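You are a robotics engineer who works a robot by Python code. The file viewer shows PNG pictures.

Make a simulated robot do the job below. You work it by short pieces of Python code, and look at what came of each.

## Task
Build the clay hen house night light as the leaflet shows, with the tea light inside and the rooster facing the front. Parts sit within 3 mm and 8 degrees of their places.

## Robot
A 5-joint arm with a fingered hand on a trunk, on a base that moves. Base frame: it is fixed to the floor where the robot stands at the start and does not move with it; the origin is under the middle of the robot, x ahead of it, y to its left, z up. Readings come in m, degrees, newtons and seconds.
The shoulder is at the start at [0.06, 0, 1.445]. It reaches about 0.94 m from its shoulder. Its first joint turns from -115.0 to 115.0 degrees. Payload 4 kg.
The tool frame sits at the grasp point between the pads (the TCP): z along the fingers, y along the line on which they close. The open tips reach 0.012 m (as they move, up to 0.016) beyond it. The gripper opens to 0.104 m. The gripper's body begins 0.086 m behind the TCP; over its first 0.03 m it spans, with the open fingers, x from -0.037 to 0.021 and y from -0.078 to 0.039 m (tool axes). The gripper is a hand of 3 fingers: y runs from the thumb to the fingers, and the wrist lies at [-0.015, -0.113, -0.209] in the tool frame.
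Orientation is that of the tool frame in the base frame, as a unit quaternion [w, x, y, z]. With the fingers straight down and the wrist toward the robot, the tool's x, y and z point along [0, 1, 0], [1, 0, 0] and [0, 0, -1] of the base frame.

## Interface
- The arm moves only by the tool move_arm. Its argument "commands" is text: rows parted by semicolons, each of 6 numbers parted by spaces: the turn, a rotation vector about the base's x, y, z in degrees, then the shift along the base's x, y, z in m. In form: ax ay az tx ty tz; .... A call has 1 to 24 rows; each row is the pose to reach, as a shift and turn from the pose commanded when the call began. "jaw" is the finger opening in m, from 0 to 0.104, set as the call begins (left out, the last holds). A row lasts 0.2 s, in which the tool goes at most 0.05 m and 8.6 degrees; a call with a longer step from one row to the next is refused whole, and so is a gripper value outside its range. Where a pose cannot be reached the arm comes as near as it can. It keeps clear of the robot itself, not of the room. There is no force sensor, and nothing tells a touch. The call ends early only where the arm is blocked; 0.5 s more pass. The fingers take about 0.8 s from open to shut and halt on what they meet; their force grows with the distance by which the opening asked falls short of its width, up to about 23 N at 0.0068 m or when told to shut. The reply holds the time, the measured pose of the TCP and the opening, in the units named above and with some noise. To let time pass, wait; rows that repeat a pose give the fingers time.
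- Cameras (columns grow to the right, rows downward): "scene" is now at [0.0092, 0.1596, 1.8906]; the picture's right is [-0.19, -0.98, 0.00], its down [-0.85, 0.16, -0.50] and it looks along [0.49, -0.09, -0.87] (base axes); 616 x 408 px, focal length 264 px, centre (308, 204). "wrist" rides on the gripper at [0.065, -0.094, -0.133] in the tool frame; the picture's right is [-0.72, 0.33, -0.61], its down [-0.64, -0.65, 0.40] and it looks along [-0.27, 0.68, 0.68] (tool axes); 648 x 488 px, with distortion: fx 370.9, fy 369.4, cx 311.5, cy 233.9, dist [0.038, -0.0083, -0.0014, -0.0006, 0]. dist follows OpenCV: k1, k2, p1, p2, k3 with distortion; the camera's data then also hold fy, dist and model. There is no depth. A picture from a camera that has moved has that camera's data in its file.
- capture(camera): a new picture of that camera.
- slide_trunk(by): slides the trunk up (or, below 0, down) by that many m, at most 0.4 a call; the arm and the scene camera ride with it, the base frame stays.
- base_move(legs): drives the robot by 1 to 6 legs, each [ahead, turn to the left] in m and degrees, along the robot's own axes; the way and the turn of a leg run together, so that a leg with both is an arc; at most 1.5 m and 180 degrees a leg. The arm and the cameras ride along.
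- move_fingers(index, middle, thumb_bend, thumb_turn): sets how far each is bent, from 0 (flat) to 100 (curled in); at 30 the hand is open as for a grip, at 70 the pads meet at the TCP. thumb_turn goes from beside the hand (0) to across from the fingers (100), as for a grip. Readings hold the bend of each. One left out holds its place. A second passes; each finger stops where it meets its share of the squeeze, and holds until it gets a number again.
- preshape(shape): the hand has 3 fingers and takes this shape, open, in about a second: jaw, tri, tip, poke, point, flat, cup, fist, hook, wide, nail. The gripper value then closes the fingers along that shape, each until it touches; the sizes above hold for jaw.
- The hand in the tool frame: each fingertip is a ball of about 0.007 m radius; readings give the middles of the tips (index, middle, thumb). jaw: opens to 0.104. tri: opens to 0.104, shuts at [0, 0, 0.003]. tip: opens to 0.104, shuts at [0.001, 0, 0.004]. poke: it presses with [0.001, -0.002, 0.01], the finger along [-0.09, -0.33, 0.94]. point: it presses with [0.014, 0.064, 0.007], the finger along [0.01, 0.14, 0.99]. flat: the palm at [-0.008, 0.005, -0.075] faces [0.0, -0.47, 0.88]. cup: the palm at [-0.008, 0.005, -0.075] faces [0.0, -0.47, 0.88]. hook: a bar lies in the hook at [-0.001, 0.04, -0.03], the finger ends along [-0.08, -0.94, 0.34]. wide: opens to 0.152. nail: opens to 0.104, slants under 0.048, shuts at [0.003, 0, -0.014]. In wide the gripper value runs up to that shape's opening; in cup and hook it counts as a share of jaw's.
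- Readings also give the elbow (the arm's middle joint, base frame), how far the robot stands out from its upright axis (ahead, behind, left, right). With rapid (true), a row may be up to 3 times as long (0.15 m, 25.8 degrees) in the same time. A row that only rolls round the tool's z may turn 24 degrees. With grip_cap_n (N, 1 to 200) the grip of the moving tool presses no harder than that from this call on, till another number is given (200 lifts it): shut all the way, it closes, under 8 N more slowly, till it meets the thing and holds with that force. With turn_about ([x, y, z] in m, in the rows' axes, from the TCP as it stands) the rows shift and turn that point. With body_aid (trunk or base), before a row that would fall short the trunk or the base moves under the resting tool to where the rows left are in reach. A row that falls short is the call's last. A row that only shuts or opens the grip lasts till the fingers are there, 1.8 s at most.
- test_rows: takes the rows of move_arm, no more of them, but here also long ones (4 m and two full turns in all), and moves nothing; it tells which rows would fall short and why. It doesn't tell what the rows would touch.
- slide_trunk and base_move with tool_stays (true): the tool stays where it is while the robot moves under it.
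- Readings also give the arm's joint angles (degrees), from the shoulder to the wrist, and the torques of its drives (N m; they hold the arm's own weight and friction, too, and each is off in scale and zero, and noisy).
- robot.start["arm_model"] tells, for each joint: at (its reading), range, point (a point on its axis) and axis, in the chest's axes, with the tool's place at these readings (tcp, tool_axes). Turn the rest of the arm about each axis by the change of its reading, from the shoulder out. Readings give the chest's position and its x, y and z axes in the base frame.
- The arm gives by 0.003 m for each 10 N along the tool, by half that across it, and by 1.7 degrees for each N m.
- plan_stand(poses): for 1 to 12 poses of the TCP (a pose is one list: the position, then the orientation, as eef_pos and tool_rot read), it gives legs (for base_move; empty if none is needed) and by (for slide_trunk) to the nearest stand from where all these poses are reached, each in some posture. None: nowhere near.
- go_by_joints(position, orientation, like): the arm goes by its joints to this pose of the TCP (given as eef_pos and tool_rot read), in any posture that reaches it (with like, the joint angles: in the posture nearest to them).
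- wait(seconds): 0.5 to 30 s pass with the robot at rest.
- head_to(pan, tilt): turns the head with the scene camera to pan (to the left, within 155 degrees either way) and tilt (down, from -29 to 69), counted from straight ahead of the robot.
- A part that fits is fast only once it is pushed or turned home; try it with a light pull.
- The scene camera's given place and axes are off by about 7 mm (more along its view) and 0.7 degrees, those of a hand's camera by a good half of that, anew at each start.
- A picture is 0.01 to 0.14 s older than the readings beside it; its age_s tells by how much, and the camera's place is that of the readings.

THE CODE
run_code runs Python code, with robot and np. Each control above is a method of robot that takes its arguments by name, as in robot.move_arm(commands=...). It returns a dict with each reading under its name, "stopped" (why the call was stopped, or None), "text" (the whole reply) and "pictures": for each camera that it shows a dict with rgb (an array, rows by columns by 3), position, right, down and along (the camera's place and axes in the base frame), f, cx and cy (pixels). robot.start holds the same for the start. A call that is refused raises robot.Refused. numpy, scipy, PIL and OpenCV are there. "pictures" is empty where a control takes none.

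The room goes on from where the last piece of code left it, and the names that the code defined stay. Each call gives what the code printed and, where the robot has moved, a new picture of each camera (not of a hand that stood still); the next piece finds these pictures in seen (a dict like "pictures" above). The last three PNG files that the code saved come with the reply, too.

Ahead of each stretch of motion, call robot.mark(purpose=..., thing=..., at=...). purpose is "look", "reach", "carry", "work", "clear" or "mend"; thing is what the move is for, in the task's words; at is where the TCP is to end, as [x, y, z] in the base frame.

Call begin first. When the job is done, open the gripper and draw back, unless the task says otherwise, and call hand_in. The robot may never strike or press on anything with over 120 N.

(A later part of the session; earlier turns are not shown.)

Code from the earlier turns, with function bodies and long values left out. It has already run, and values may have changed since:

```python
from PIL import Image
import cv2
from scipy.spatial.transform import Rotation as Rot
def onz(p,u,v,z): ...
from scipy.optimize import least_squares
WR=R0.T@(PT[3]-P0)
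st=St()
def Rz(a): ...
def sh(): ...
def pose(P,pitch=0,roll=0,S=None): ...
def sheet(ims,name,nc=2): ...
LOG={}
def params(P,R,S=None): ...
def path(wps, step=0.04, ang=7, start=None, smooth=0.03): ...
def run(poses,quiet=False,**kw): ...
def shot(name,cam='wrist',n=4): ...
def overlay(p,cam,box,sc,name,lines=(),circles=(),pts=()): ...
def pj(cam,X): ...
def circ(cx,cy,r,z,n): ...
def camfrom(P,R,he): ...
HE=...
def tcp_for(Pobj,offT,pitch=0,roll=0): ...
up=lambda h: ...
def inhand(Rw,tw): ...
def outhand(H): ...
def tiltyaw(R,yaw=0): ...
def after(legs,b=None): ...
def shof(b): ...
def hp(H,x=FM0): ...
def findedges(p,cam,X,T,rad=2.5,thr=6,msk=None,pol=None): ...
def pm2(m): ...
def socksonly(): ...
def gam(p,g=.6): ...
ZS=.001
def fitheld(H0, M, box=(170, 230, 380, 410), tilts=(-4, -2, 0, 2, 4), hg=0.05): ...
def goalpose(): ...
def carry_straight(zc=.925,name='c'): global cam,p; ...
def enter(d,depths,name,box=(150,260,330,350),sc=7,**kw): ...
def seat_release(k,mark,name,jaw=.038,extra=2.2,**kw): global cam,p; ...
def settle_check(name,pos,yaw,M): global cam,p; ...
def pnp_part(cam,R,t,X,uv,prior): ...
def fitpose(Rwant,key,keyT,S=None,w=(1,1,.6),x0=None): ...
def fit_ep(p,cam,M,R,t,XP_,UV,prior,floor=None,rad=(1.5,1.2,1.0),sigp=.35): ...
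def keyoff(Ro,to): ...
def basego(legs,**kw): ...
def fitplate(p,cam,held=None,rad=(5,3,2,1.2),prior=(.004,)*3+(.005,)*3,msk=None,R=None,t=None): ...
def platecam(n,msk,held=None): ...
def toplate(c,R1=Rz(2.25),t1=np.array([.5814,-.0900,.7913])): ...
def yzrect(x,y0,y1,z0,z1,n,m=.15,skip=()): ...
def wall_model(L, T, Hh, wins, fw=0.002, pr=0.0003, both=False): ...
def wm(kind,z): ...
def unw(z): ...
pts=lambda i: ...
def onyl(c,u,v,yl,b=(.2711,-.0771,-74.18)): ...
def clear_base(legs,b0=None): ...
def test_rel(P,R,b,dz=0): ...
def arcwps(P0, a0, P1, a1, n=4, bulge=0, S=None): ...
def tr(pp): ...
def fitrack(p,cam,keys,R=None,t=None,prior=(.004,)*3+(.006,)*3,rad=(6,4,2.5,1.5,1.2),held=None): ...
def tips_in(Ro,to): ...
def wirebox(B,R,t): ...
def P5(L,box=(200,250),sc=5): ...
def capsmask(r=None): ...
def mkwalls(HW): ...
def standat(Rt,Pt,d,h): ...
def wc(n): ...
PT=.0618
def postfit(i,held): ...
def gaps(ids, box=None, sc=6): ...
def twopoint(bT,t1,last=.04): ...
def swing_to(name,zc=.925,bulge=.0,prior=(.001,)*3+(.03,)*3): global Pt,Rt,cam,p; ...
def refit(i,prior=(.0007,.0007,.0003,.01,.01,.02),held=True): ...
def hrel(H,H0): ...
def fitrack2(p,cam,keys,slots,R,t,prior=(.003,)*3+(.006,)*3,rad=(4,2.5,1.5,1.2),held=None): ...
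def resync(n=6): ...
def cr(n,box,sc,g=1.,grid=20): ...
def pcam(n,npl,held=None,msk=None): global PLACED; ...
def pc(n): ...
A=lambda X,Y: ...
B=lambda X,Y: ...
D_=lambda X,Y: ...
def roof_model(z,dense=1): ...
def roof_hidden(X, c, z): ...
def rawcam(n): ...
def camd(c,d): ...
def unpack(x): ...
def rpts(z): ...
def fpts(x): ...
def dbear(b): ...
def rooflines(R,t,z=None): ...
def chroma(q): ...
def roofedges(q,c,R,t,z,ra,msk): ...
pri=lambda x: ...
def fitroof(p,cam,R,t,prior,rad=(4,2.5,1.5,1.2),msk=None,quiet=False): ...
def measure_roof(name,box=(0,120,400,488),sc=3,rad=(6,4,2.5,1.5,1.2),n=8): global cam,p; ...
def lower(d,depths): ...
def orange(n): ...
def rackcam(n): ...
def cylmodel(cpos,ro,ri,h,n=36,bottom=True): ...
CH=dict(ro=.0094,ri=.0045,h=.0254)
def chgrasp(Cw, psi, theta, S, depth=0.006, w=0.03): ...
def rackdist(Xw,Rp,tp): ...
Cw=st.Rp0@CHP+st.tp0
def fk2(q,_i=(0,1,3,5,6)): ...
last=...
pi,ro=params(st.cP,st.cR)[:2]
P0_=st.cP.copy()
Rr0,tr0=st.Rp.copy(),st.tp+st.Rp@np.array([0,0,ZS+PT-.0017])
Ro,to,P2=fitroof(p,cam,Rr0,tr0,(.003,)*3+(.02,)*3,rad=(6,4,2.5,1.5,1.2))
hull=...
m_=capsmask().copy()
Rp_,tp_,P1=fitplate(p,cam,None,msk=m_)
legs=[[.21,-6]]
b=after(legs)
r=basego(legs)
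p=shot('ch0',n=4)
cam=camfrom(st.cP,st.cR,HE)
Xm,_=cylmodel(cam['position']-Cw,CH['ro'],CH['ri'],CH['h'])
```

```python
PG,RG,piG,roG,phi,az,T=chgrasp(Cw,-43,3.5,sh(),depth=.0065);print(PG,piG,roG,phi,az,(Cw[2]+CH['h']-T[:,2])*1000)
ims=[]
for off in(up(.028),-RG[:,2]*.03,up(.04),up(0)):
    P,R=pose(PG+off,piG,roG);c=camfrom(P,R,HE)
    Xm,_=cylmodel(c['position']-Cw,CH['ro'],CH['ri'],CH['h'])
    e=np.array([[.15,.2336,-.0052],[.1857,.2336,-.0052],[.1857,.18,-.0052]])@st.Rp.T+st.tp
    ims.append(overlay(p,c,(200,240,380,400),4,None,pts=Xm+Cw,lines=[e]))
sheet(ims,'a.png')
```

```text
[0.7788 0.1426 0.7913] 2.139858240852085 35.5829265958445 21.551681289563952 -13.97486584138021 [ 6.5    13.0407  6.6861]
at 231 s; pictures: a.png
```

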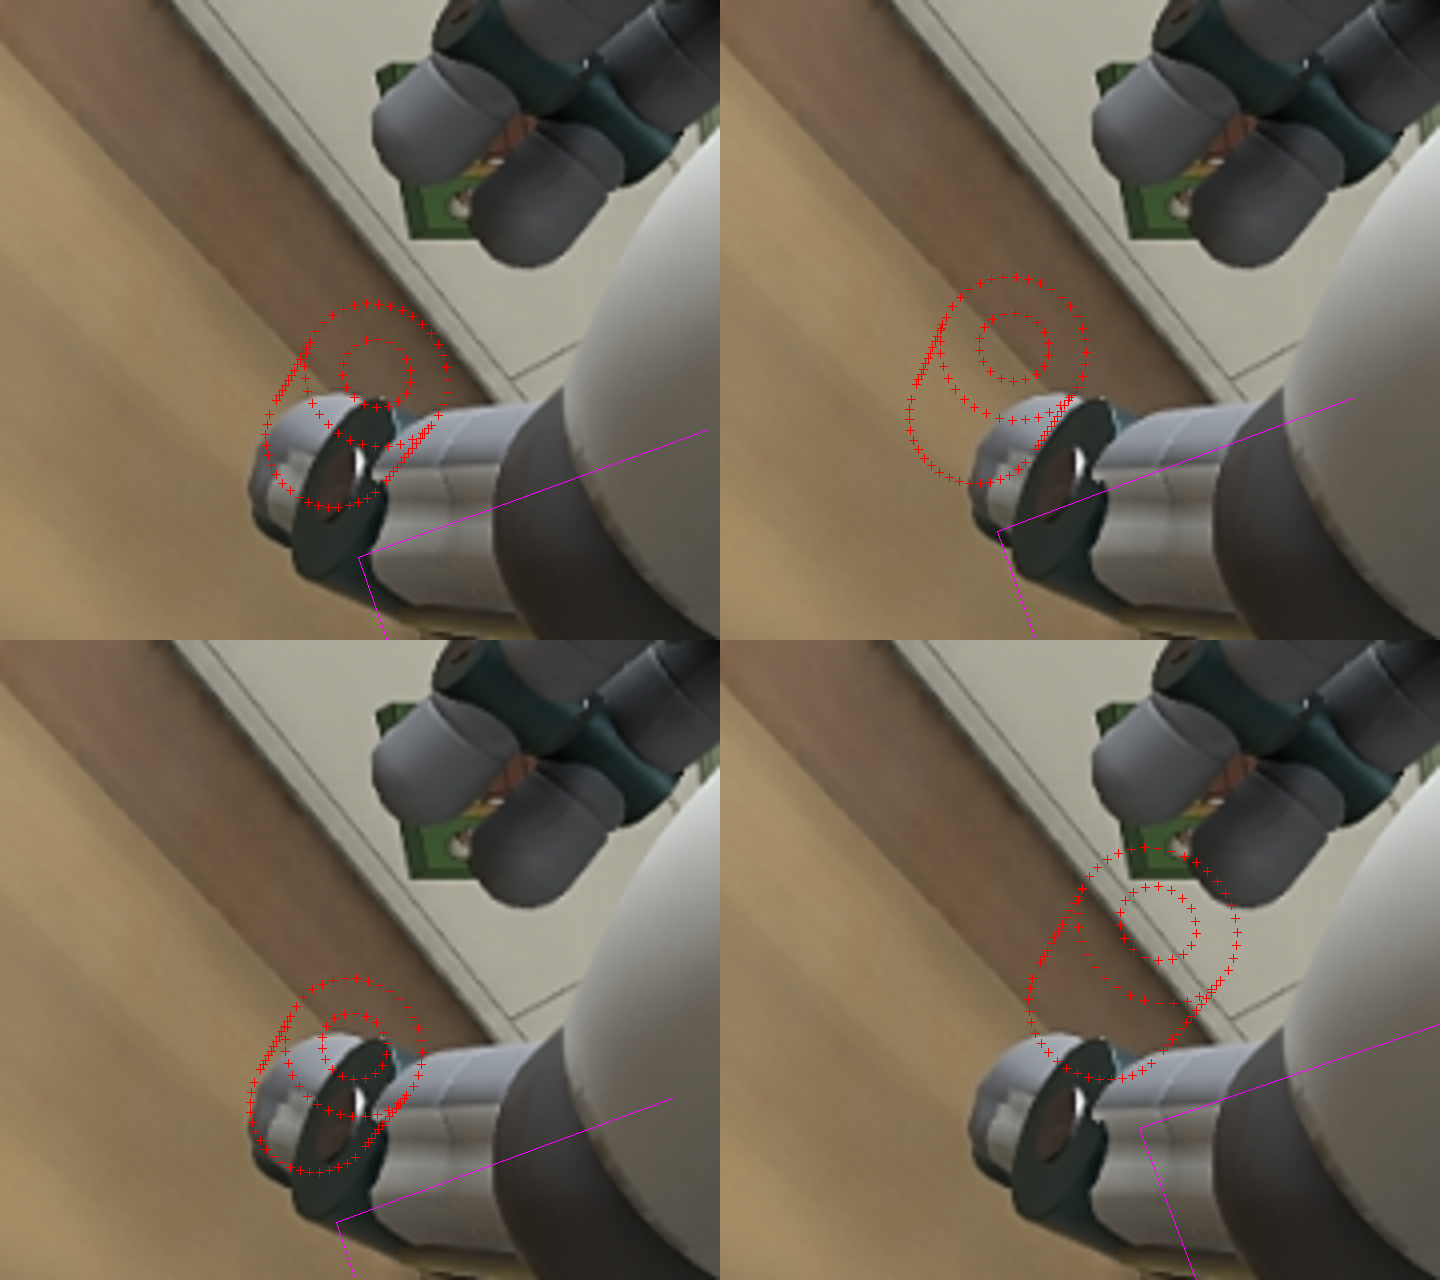

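```python
PH=PG-RG[:,2]*.030
pp=path([(PG-RG[:,2]*.075,piG,roG-6),(PH,piG,roG)],step=.035,ang=7.5)
print(len(pp),tr(pp))
r=run(pp)
def chfit(p,cam,R,t,prior,rad=(5,3,2,1.2),msk=None,floor=None,occl=None,quiet=False):
    msk=capsmask() if msk is None else msk;z=np.zeros(6);prior=np.array(prior,float)
    piv=np.array([0,0,CH['h']-.008])
    def ap(z):
        R_=Rot.from_rotvec(z[3:]).as_matrix()@R;return R_,t+z[:3]+R@piv-R_@piv
    for ra in rad:
        R_,t_=ap(z);Xm,Tm=cylmodel(R_.T@(cam['position']-t_),CH['ro'],CH['ri'],CH['h'],n=48)
        Xw=Xm@R_.T+t_;uv,n,ok=findedges(p,cam,Xw,Tm@R_.T,rad=ra,msk=msk)
        if occl is not None: ok&=~occl(Xw)
        def f(z):
            R_,t_=ap(z);e=((pj(cam,Xm@R_.T+t_)-uv)*n).sum(1)[ok]/.3
            return np.r_[np.sign(e)*np.sqrt(4*np.log1p(e*e/4)) if ra<3 else e*.3,z/prior]
        o=least_squares(f,z,x_scale=1e-3);z=o.x
    sd=np.sqrt(np.diag(np.linalg.inv(o.jac.T@o.jac)));R_,t_=ap(z)
    if not quiet:print(' chimney n',ok.sum(),'med px %.2f'%(np.median(abs(o.fun[:-6]))*.3),'d mm',(z[:3]*1000).round(2),'deg',np.degrees(z[3:]).round(2),'sd',(sd[:3]*1000).round(2),np.degrees(sd[3:]).round(2))
    return R_,t_,(Xm@R_.T+t_)[ok]
p=shot('chh',n=8);cam=camfrom(st.cP,st.cR,HE)
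Rc,tc,Pp=chfit(p,cam,np.eye(3),Cw,(.003,.003,.001,.005,.005,1e-4))
print(tc)
overlay(p,cam,(200,240,380,400),6,'a.png',pts=Pp,lines=[e])
```

```text
10 every row is in reach
t 234.5 P [0.7727 0.1357 0.8202] err mm [0.0455 2.3537 1.016 ] rot [-0.08  0.16  0.07] w 0.0307 q [ 58.1  96.6  96.6 -52.3  35.5] chest 1.4451
 chimney n 81 med px 0.11 d mm [ 0.1  -0.29  0.01] deg [-0.21 -0.13 -0.  ] sd [0.13 0.12 0.39] [0.15 0.18 0.01]
[0.7769 0.1426 0.7704]
at 235 s; pictures: scene, wrist, a.png
```

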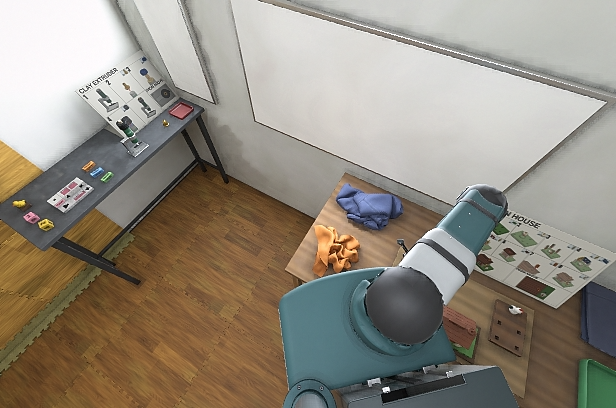

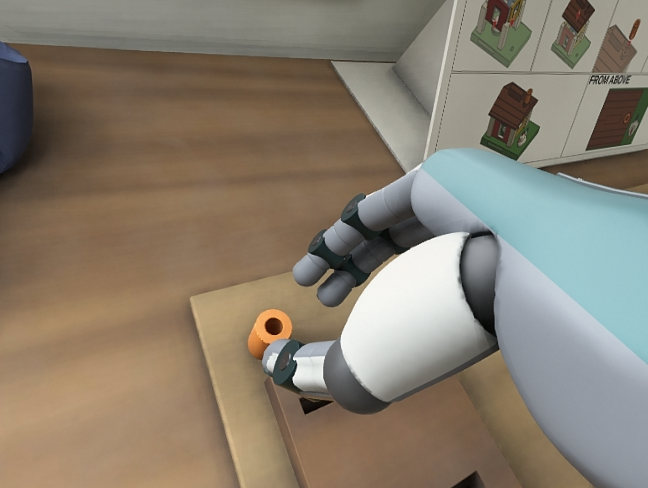

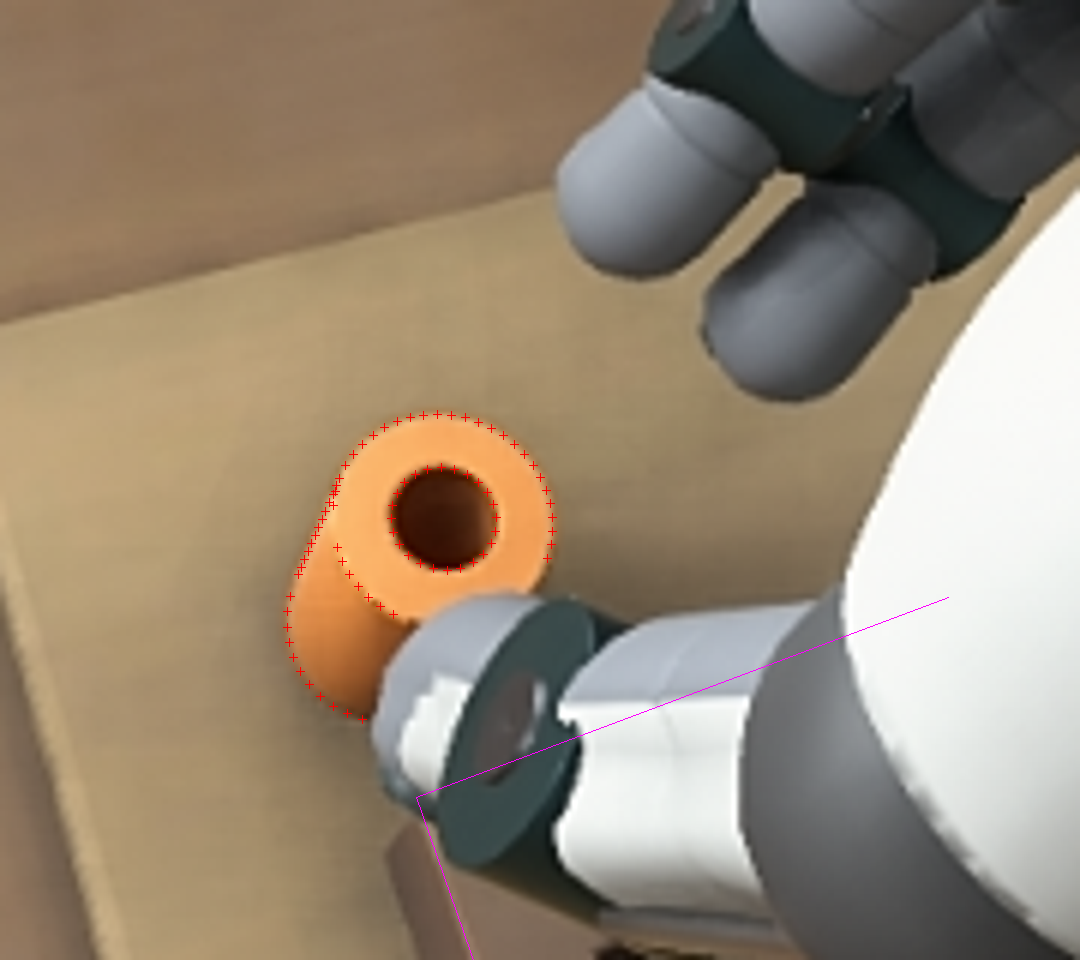

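```python
print((p['P']-p['cP'])*1000)
Rc2,tc2,_=chfit(p,cam,np.eye(3),tc,(.003,.003,.005,.002,.002,1e-4),rad=(1.5,1.2));print(tc2)
Rr,tr_,Pr=fitrack2(p,cam,[],['y2','b'],st.Rp,st.tp,prior=(.003,.003,.002,.003,.003,.003));print(tr_)
for uv in((265.5,379.5),(275,420),(285,460),(455,378),(480,420)):print(uv,((onz(cam,*uv,.7858)-tc)@st.Rp*1000).round(1))
overlay(p,cam,(230,330,530,488),4,'a.png',pts=Pr)
```

```text
[0.0455 2.3537 1.016 ]
 chimney n 81 med px 0.12 d mm [-0.01  0.03 -0.13] deg [-0.08 -0.03 -0.  ] sd [0.14 0.12 0.4 ] [0.1  0.1  0.01]
[0.7769 0.1426 0.7703]
 fit n 9 med px 0.04 d mm [ 1.    0.16 -0.14] deg [-0.    0.   -0.01] sd [0.63 1.36 1.79] [0.17 0.17 0.17]
[ 0.5825 -0.0913  0.7909]
(265.5, 379.5) [-21.3  10.1  15.4]
(275, 420) [-39.6  12.   15.4]
(285, 460) [-56.   13.5  15.4]
(455, 378) [-57.4 -92.2  15.4]
(480, 420) [-80.3 -92.3  15.4]
at 235 s; pictures: a.png
```

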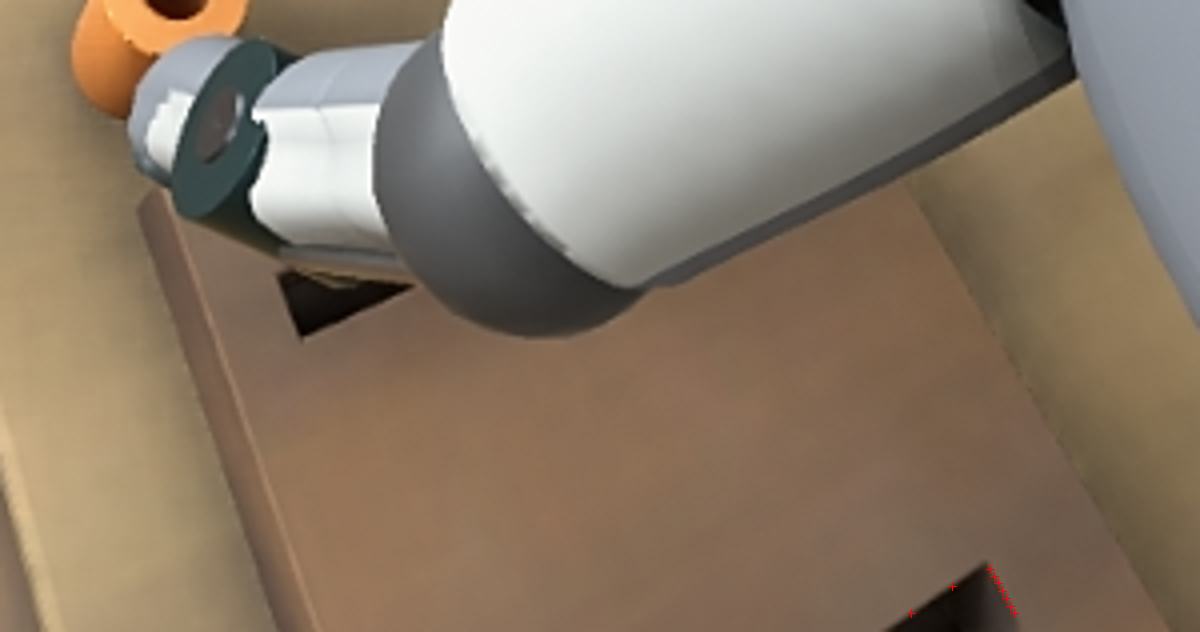

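```python
PG2=PG+(tc-Cw)+np.array([0,.0008,.0003])
r=run([pose(PG2-RG[:,2]*d,piG,roG) for d in(.018,.008,.002,0)])
p=shot('chg',n=8);cam=camfrom(st.cP,st.cR,HE)
Rc,tc,Pp=chfit(p,cam,np.eye(3),tc,(.003,.003,.002,.002,.002,1e-4))
print(tc,'in hand',(inhand(Rc,tc+up(CH['h']-.0085))[1]*1000).round(1));print(tips_in(Rc,tc),r['joint torques'])
overlay(p,cam,(220,240,400,400),6,'a.png',pts=Pp)
```

```text
t 235.6 P [0.7793 0.1453 0.7917] err mm [0.3487 2.2143 0.0515] rot [ 0.25  0.06 -0.1 ] w 0.0307 q [ 56.6 101.1  90.2 -50.3  35.9] chest 1.4451
 chimney n 87 med px 0.14 d mm [-0.78 -0.17  0.15] deg [-0.14  0.09 -0.  ] sd [0.11 0.13 0.3 ] [0.1  0.1  0.01]
[0.7761 0.1424 0.7706] in hand [-3.8 -1.4  3.1]
[[ 24.6  -8.7  18.3]
 [ 13.3 -20.6  12.2]
 [-13.5  16.9  19.9]] [0.49, -16.53, -0.04, 0.16, 0.07, -0.76, 0.07]
at 236 s; pictures: scene, wrist, a.png
```

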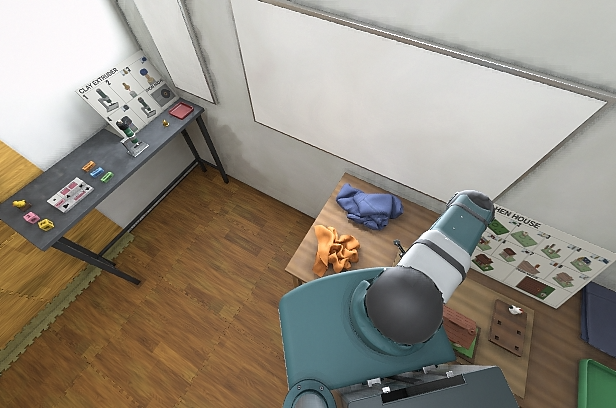

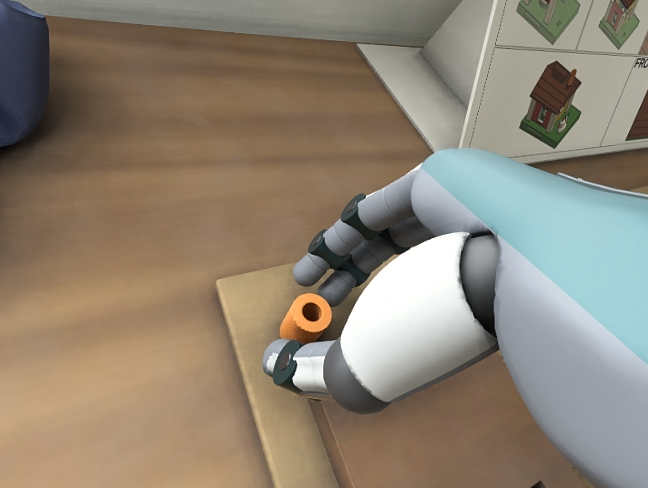

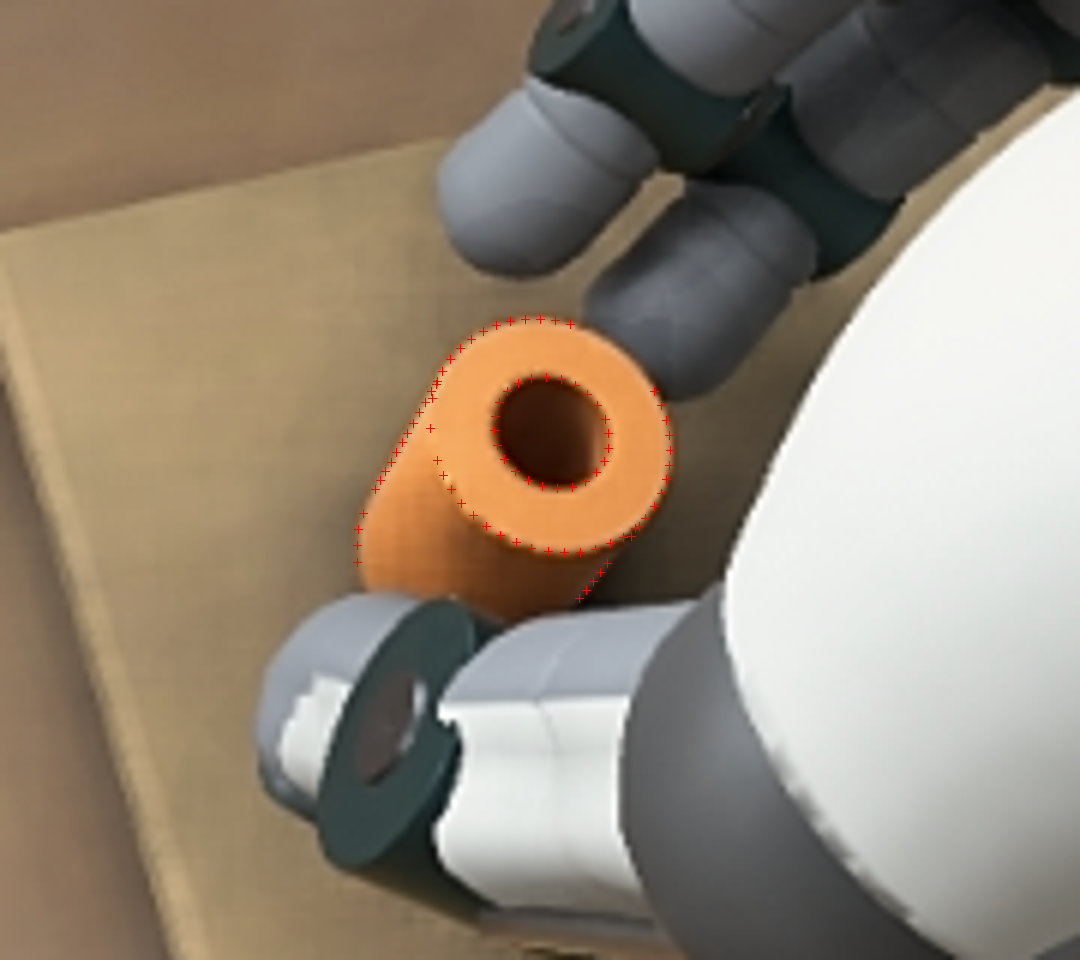

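```python
xh=st.cR[:,0].copy();xh[2]=0;xh/=np.linalg.norm(xh)
P1=st.cP-xh*.0014
r=run([pose(P1,piG,roG)]*5,jaw=0,grip_cap_n=7)
print(r['fingertips'],r['width'],r['joint torques'])
p=shot('chc',n=6);cam=camfrom(st.cP,st.cR,HE)
Rc,tc,Pp=chfit(p,cam,np.eye(3),tc,(.002,.002,.001,.06,.06,1e-4),rad=(4,2.5,1.5,1.2))
print(tc,'in hand',(inhand(Rc,tc+Rc@up(CH['h']-.0085))[1]*1000).round(1),tiltyaw(Rc));print(tips_in(Rc,tc))
overlay(p,cam,(240,250,380,380),8,'a.png',pts=Pp)
```

```text
t 237.1 P [0.7774 0.1432 0.792 ] err mm [-0.5949  1.1367  0.3515] rot [ 0.08  0.24 -0.03] w 0.0138 q [ 56.8 101.2  90.1 -50.3  35.8] chest 1.4451
[[0.0069, 0.0106, 0.004], [-0.0108, 0.0123, 0.0039], [0.0014, -0.015, 0.0025]] 0.0138 [-0.11, -16.89, -0.15, 0.4, 0.04, -0.71, 0.16]
 chimney n 34 med px 0.12 d mm [-0.28  0.76  0.64] deg [ 1.61 -1.45 -0.  ] sd [0.31 0.36 0.62] [1.32 1.22 0.01]
[0.7762 0.1436 0.7712] in hand [-2.  -2.2  3.2] [ 1.61 -1.45 -0.  ]
[[ 15.3  -2.2  18.3]
 [  5.1 -15.6  12.5]
 [ -7.5  10.7  19.4]]
at 237 s; pictures: scene, wrist, a.png
```

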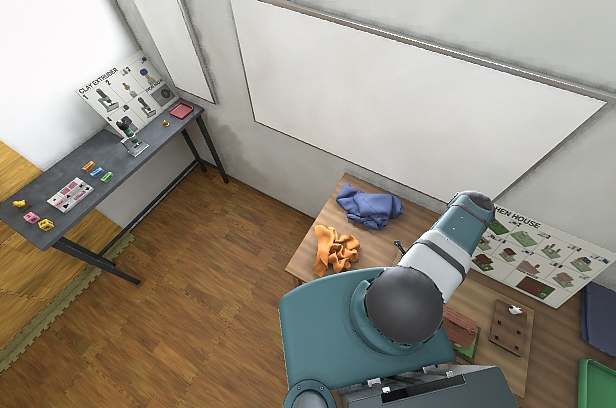

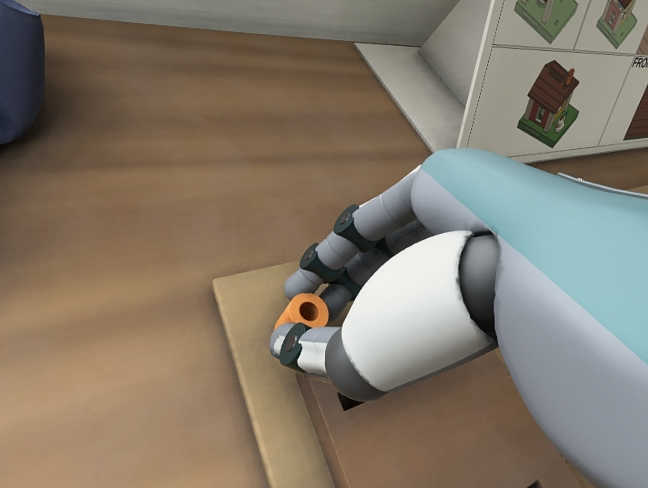

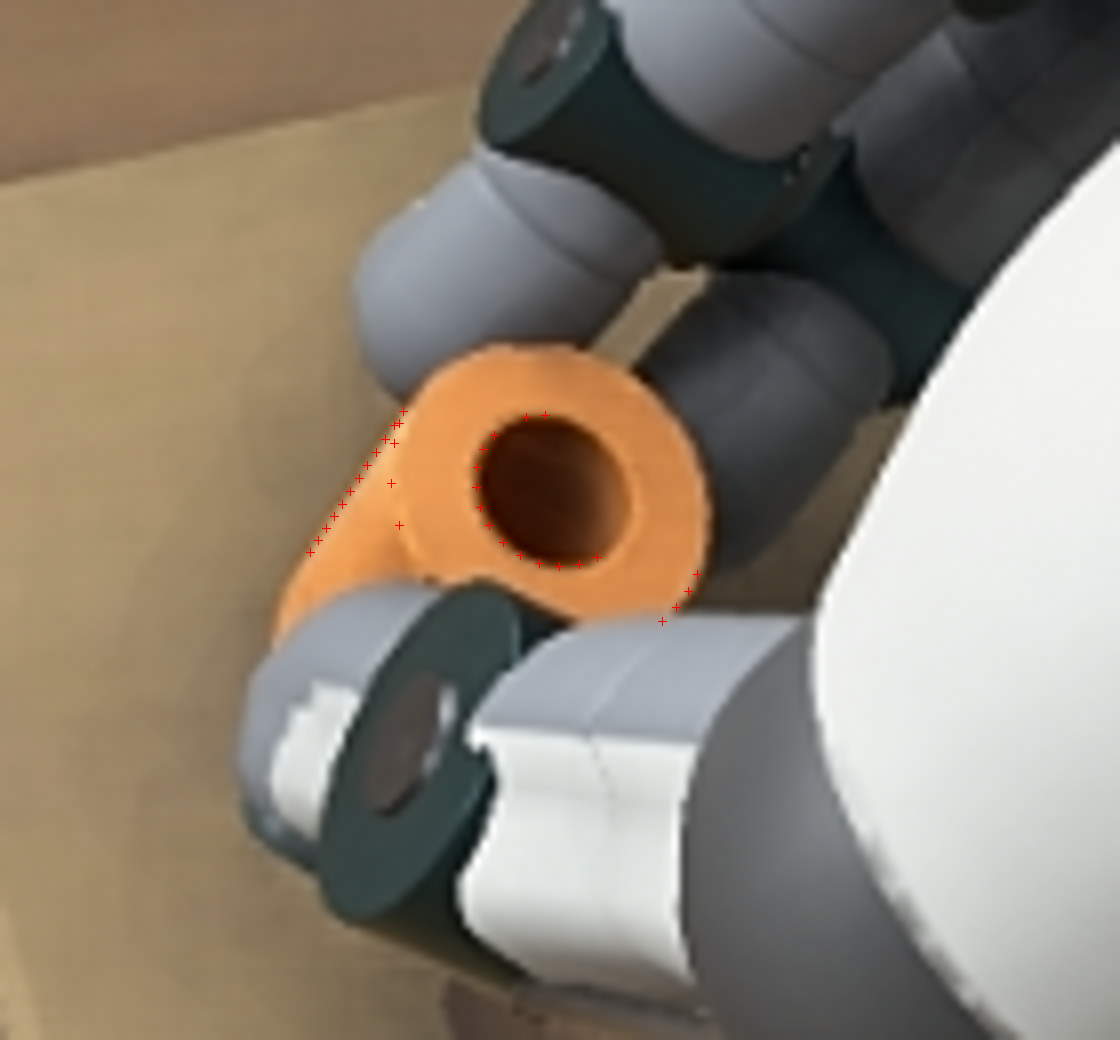

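```python
THUMB=np.array([(268,352),(269,336),(275,327),(285,321.5),(300,321),(307,325),(340,325),(345,300),(360,275),(400,245),(648,150),(648,488),(268,488)])
def chmask():
    m_=np.full((488,648),255,np.uint8);cv2.fillPoly(m_,[THUMB.astype(np.int32)],0);return m_
Rc,tc,Pp=chfit(p,cam,Rc,tc,(.002,.002,.001,.06,.06,1e-4),rad=(2.5,1.5,1.2),msk=chmask())
st.H=inhand(Rc,tc);print(tc,tiltyaw(Rc),tips_in(Rc,tc))
PEG=np.array([-.0003,-.045,ZS+PT+.0368])   # boss top centre in the plate frame
def peglines(c,Rp,tp,pg=None):
    pg=PEG if pg is None else pg
    L=[]
    for r_,z in((.0109,0),(.004,0),(.004,.012)):
        x,_=circ(pg[0],pg[1],r_,pg[2]+z,24);L.append(np.vstack([x,x[:1]])@Rp.T+tp)
    return L
ims=[];Kw=st.tp+st.Rp@PEG
for off in([0,0,.03],[-.012,0,.03],[-.018,0,.032],[-.012,.008,.035],[0,0,.07],[0,0,.014]):
    P=tcp_for(Kw+off,st.H[1],piG,roG);P,R=pose(P,piG,roG);c=camfrom(P,R,HE)
    ims.append(overlay(p,c,(200,260,360,410),4,None,lines=peglines(c,st.Rp,st.tp)+rooflines(st.Rp,st.tp+st.Rp@up(ZS+PT))))
sheet(ims,'a.png',3);print(P,params(P,R))
```

```text
chimney n 70 med px 0.15 d mm [-0.3   0.26  0.15] deg [1.33 0.92 0.  ] sd [0.21 0.23 0.46] [0.41 0.48 0.01]
[0.7757 0.1443 0.7714] [ 2.94 -0.52 -0.03] [[ 15.6  -2.4  18.5]
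 [  5.5 -15.9  12.8]
 [ -7.2  10.5  18.9]]
[ 0.5829 -0.1397  0.9249] (np.float64(2.1398582408521136), np.float64(35.582926595277314), np.float64(-0.003080706077582366), np.float64(-61.99534918370153))
at 237 s; pictures: a.png
```

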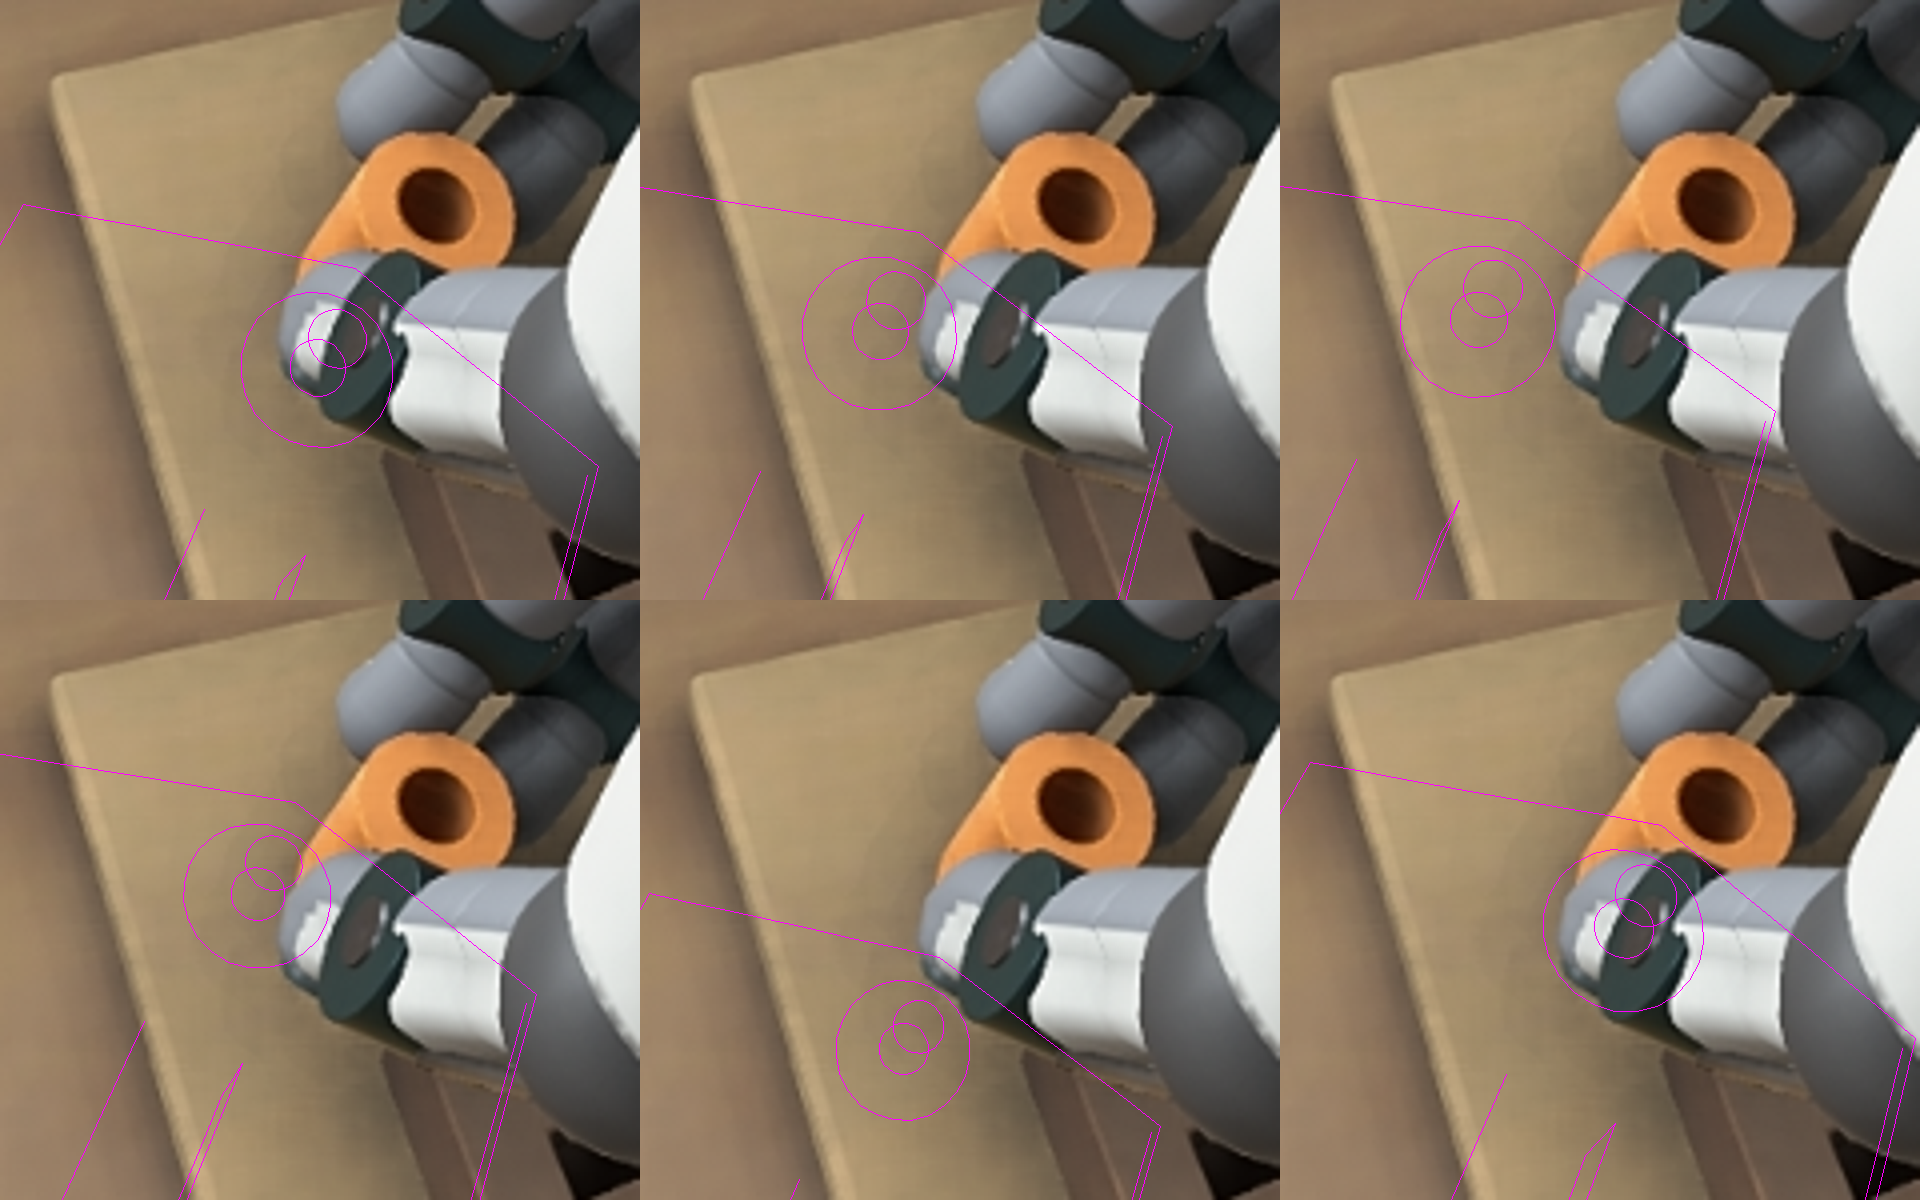

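```python
Pt=tcp_for(Kw+[-.009,0,.05],st.H[1],piG,roG)
robot.mark(purpose='carry',thing='chimney',at=tcp_for(Kw,st.H[1],piG,roG).round(4).tolist())
P0_=st.cP.copy()
pp=[pose(P0_+up(.008),piG,roG),pose(P0_+up(.022),piG,roG)]
pp+=path([(P0_+[-.01,-.01,.09],piG,roG),(np.array([.69,.0,.965]),piG,roG),(np.r_[Pt[:2]+[.015,.02],.972],piG,roG),(Pt,piG,roG)],step=.04,start=pp[-1],smooth=.05)
print(len(pp),tr(pp))
r=run(pp);print(r['fingertips'],r['width'])
p=shot('ca',n=8);cam=camfrom(st.cP,st.cR,HE)
Rc,tc,Pp=chfit(p,cam,*outhand(st.H),(.002,.002,.0007,.06,.06,1e-4),rad=(3,2,1.5,1.2),msk=chmask());st.H=inhand(Rc,tc);print(tiltyaw(Rc),tips_in(Rc,tc))
overlay(p,cam,(200,260,360,410),7,'a.png',pts=Pp,lines=peglines(cam,st.Rp,st.tp))
cr('ca',(200,260,360,410),7,grid=10).save('b.png')
```

```text
14 every row is in reach
t 240.4 P [ 0.5766 -0.138   0.9615] err mm [2.7809 1.7102 0.6315] rot [ 0.07  0.16 -0.04] w 0.0123 q [105.7  72.9 121.7 -53.6  35.6] chest 1.4451
[[0.0063, 0.0096, 0.0027], [-0.0116, 0.012, 0.004], [-0.0004, -0.0154, 0.0027]] 0.0123
 chimney n 71 med px 0.12 d mm [-0.28  0.   -0.89] deg [ 0.23 -4.58 -0.  ] sd [0.04 0.25 0.39] [0.44 0.16 0.01]
[  4.71  -5.94 -48.78] [[ 14.5  -2.1  19.9]
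 [  4.8 -16.2  14.1]
 [ -8.3   9.9  18.8]]
at 240 s; pictures: scene, wrist, a.png, b.png
```

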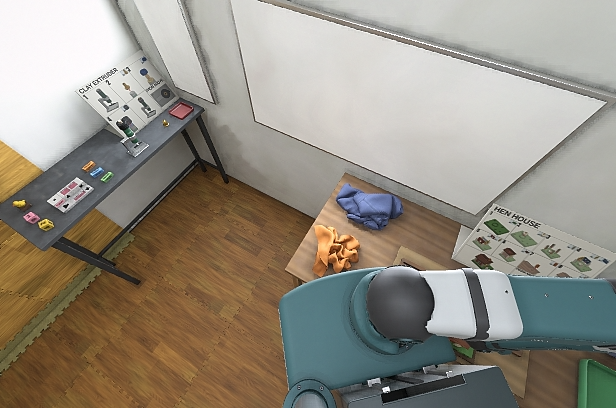

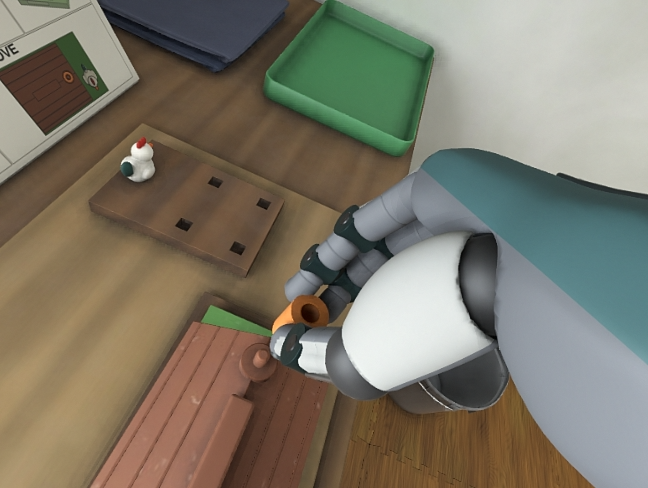

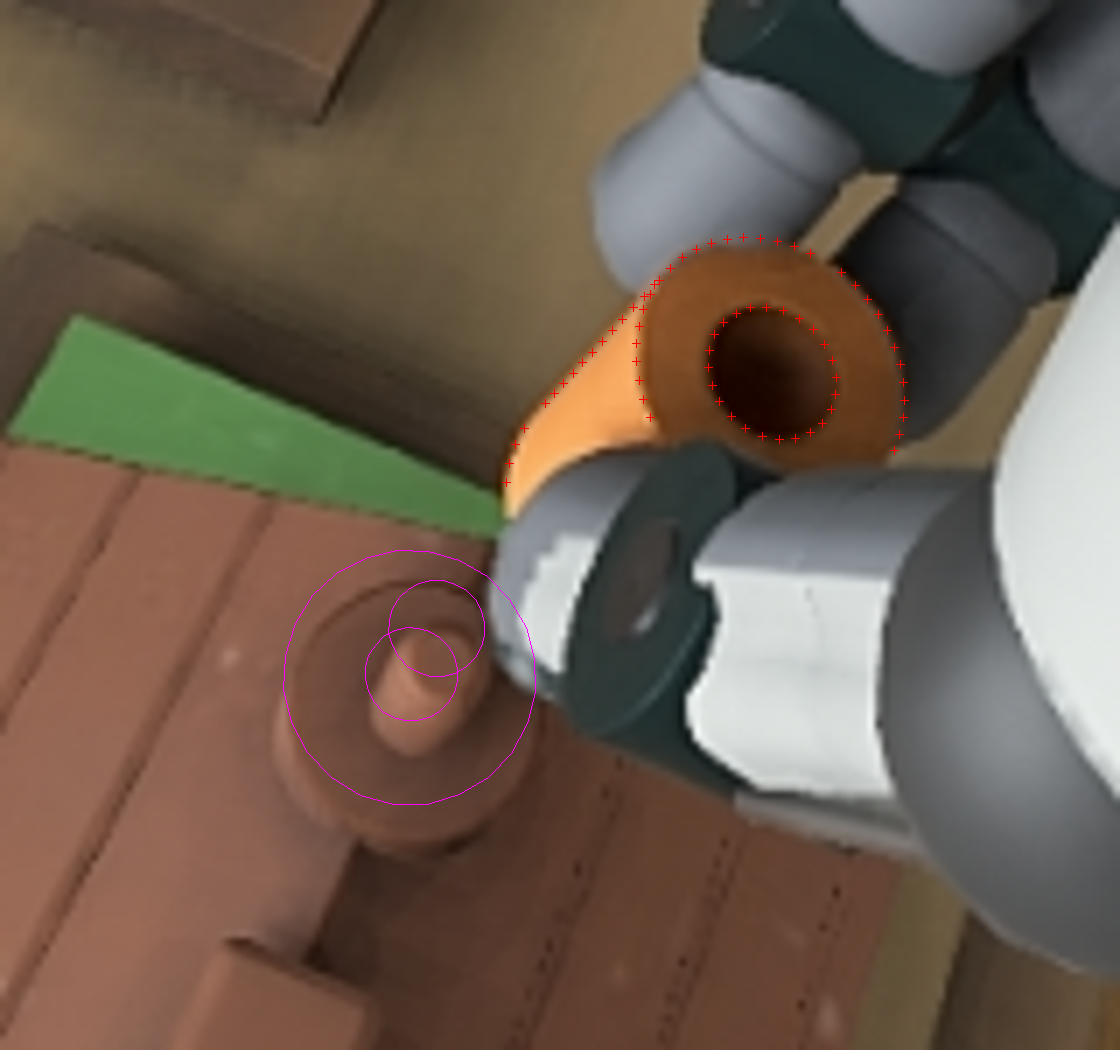

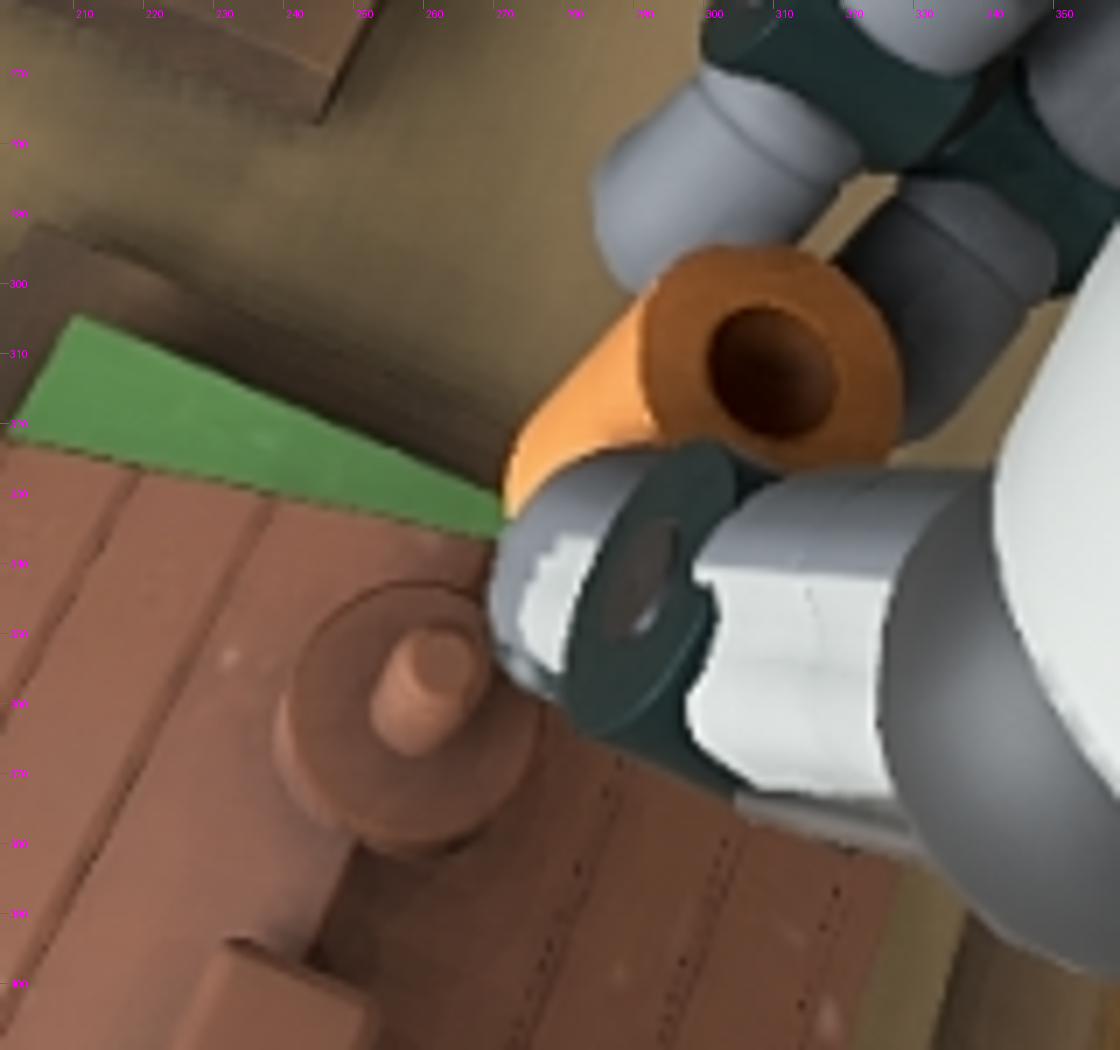

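```python
mk=chmask();cv2.circle(mk,(300,310),34,0,-1)
Ro,to,P2=fitroof(p,cam,st.Rp@Rz(-1.3),st.tp+st.Rp@np.array([.0007,.0015,ZS+PT-.0017]),(.003,.003,.001,.003,.003,.02),rad=(6,4,2.5,1.5,1.2),msk=mk)
print(to,tiltyaw(Ro))
# boss rim and peg at the modelled height
def pegfit(p,cam,c0,z,rad=(2,1.2)):
    v=np.r_[c0[:2],.0107]
    for ra in rad:
        X,T=circ(v[0],v[1],v[2],z,40);uv,n,ok=findedges(p,cam,X,T,rad=ra,thr=3,msk=mk)
        o=least_squares(lambda v:((pj(cam,circ(v[0],v[1],v[2],z,40)[0])-uv)*n).sum(1)[ok]/.3,v,loss='soft_l1',x_scale=1e-3);v=o.x
    return v,ok.sum(),np.median(abs(o.fun))*.3
for dz in(-.001,0,.001):
    z=to[2]+.0373+dz;print(round(z,4),pegfit(p,cam,onz(cam,258.9,360.7,z),z),'top',onz(cam,263.0,354.3,z+.0121),'foot',onz(cam,259,361.2,z))
print('model peg',to+Ro@[0,-.0441,.0373])
overlay(gam(p,.8),cam,(80,280,340,488),5,'a.png',pts=P2)
q=LOG['fr'];cq=camfrom(q['cP'],q['cR'],HE);Rq,tq=q['plate']
pg=np.array([-.0003,-.045,ZS+PT+.0356])
sheet([overlay(gam(q,.8),cq,(230,330,310,410),8,None,lines=peglines(cq,Rq,tq,pg+up(d))) for d in(-.002,0)],'b.png')
```

```text
 roof n 39 med px 0.19 d mm [-1.23  1.23  3.31] deg [-0.05 -0.34 -0.06] sd [0.1  0.26 0.64] [0.16 0.15 0.14]
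[ 0.5809 -0.0887  0.8554] [-0.05 -0.34  0.89]
0.8917 (array([ 0.5812, -0.1338,  0.0109]), np.int64(26), np.float64(0.1843710644786897)) top [ 0.5812 -0.1336  0.9038] foot [ 0.5813 -0.1334  0.8917]
0.8927 (array([ 0.5813, -0.1334,  0.0109]), np.int64(26), np.float64(0.18409596514967225)) top [ 0.5813 -0.1333  0.9048] foot [ 0.5813 -0.133   0.8927]
0.8937 (array([ 0.5813, -0.1331,  0.0108]), np.int64(26), np.float64(0.18430316245717607)) top [ 0.5813 -0.1329  0.9058] foot [ 0.5813 -0.1327  0.8937]
model peg [ 0.5814 -0.1328  0.8928]
at 240 s; pictures: a.png, b.png
```

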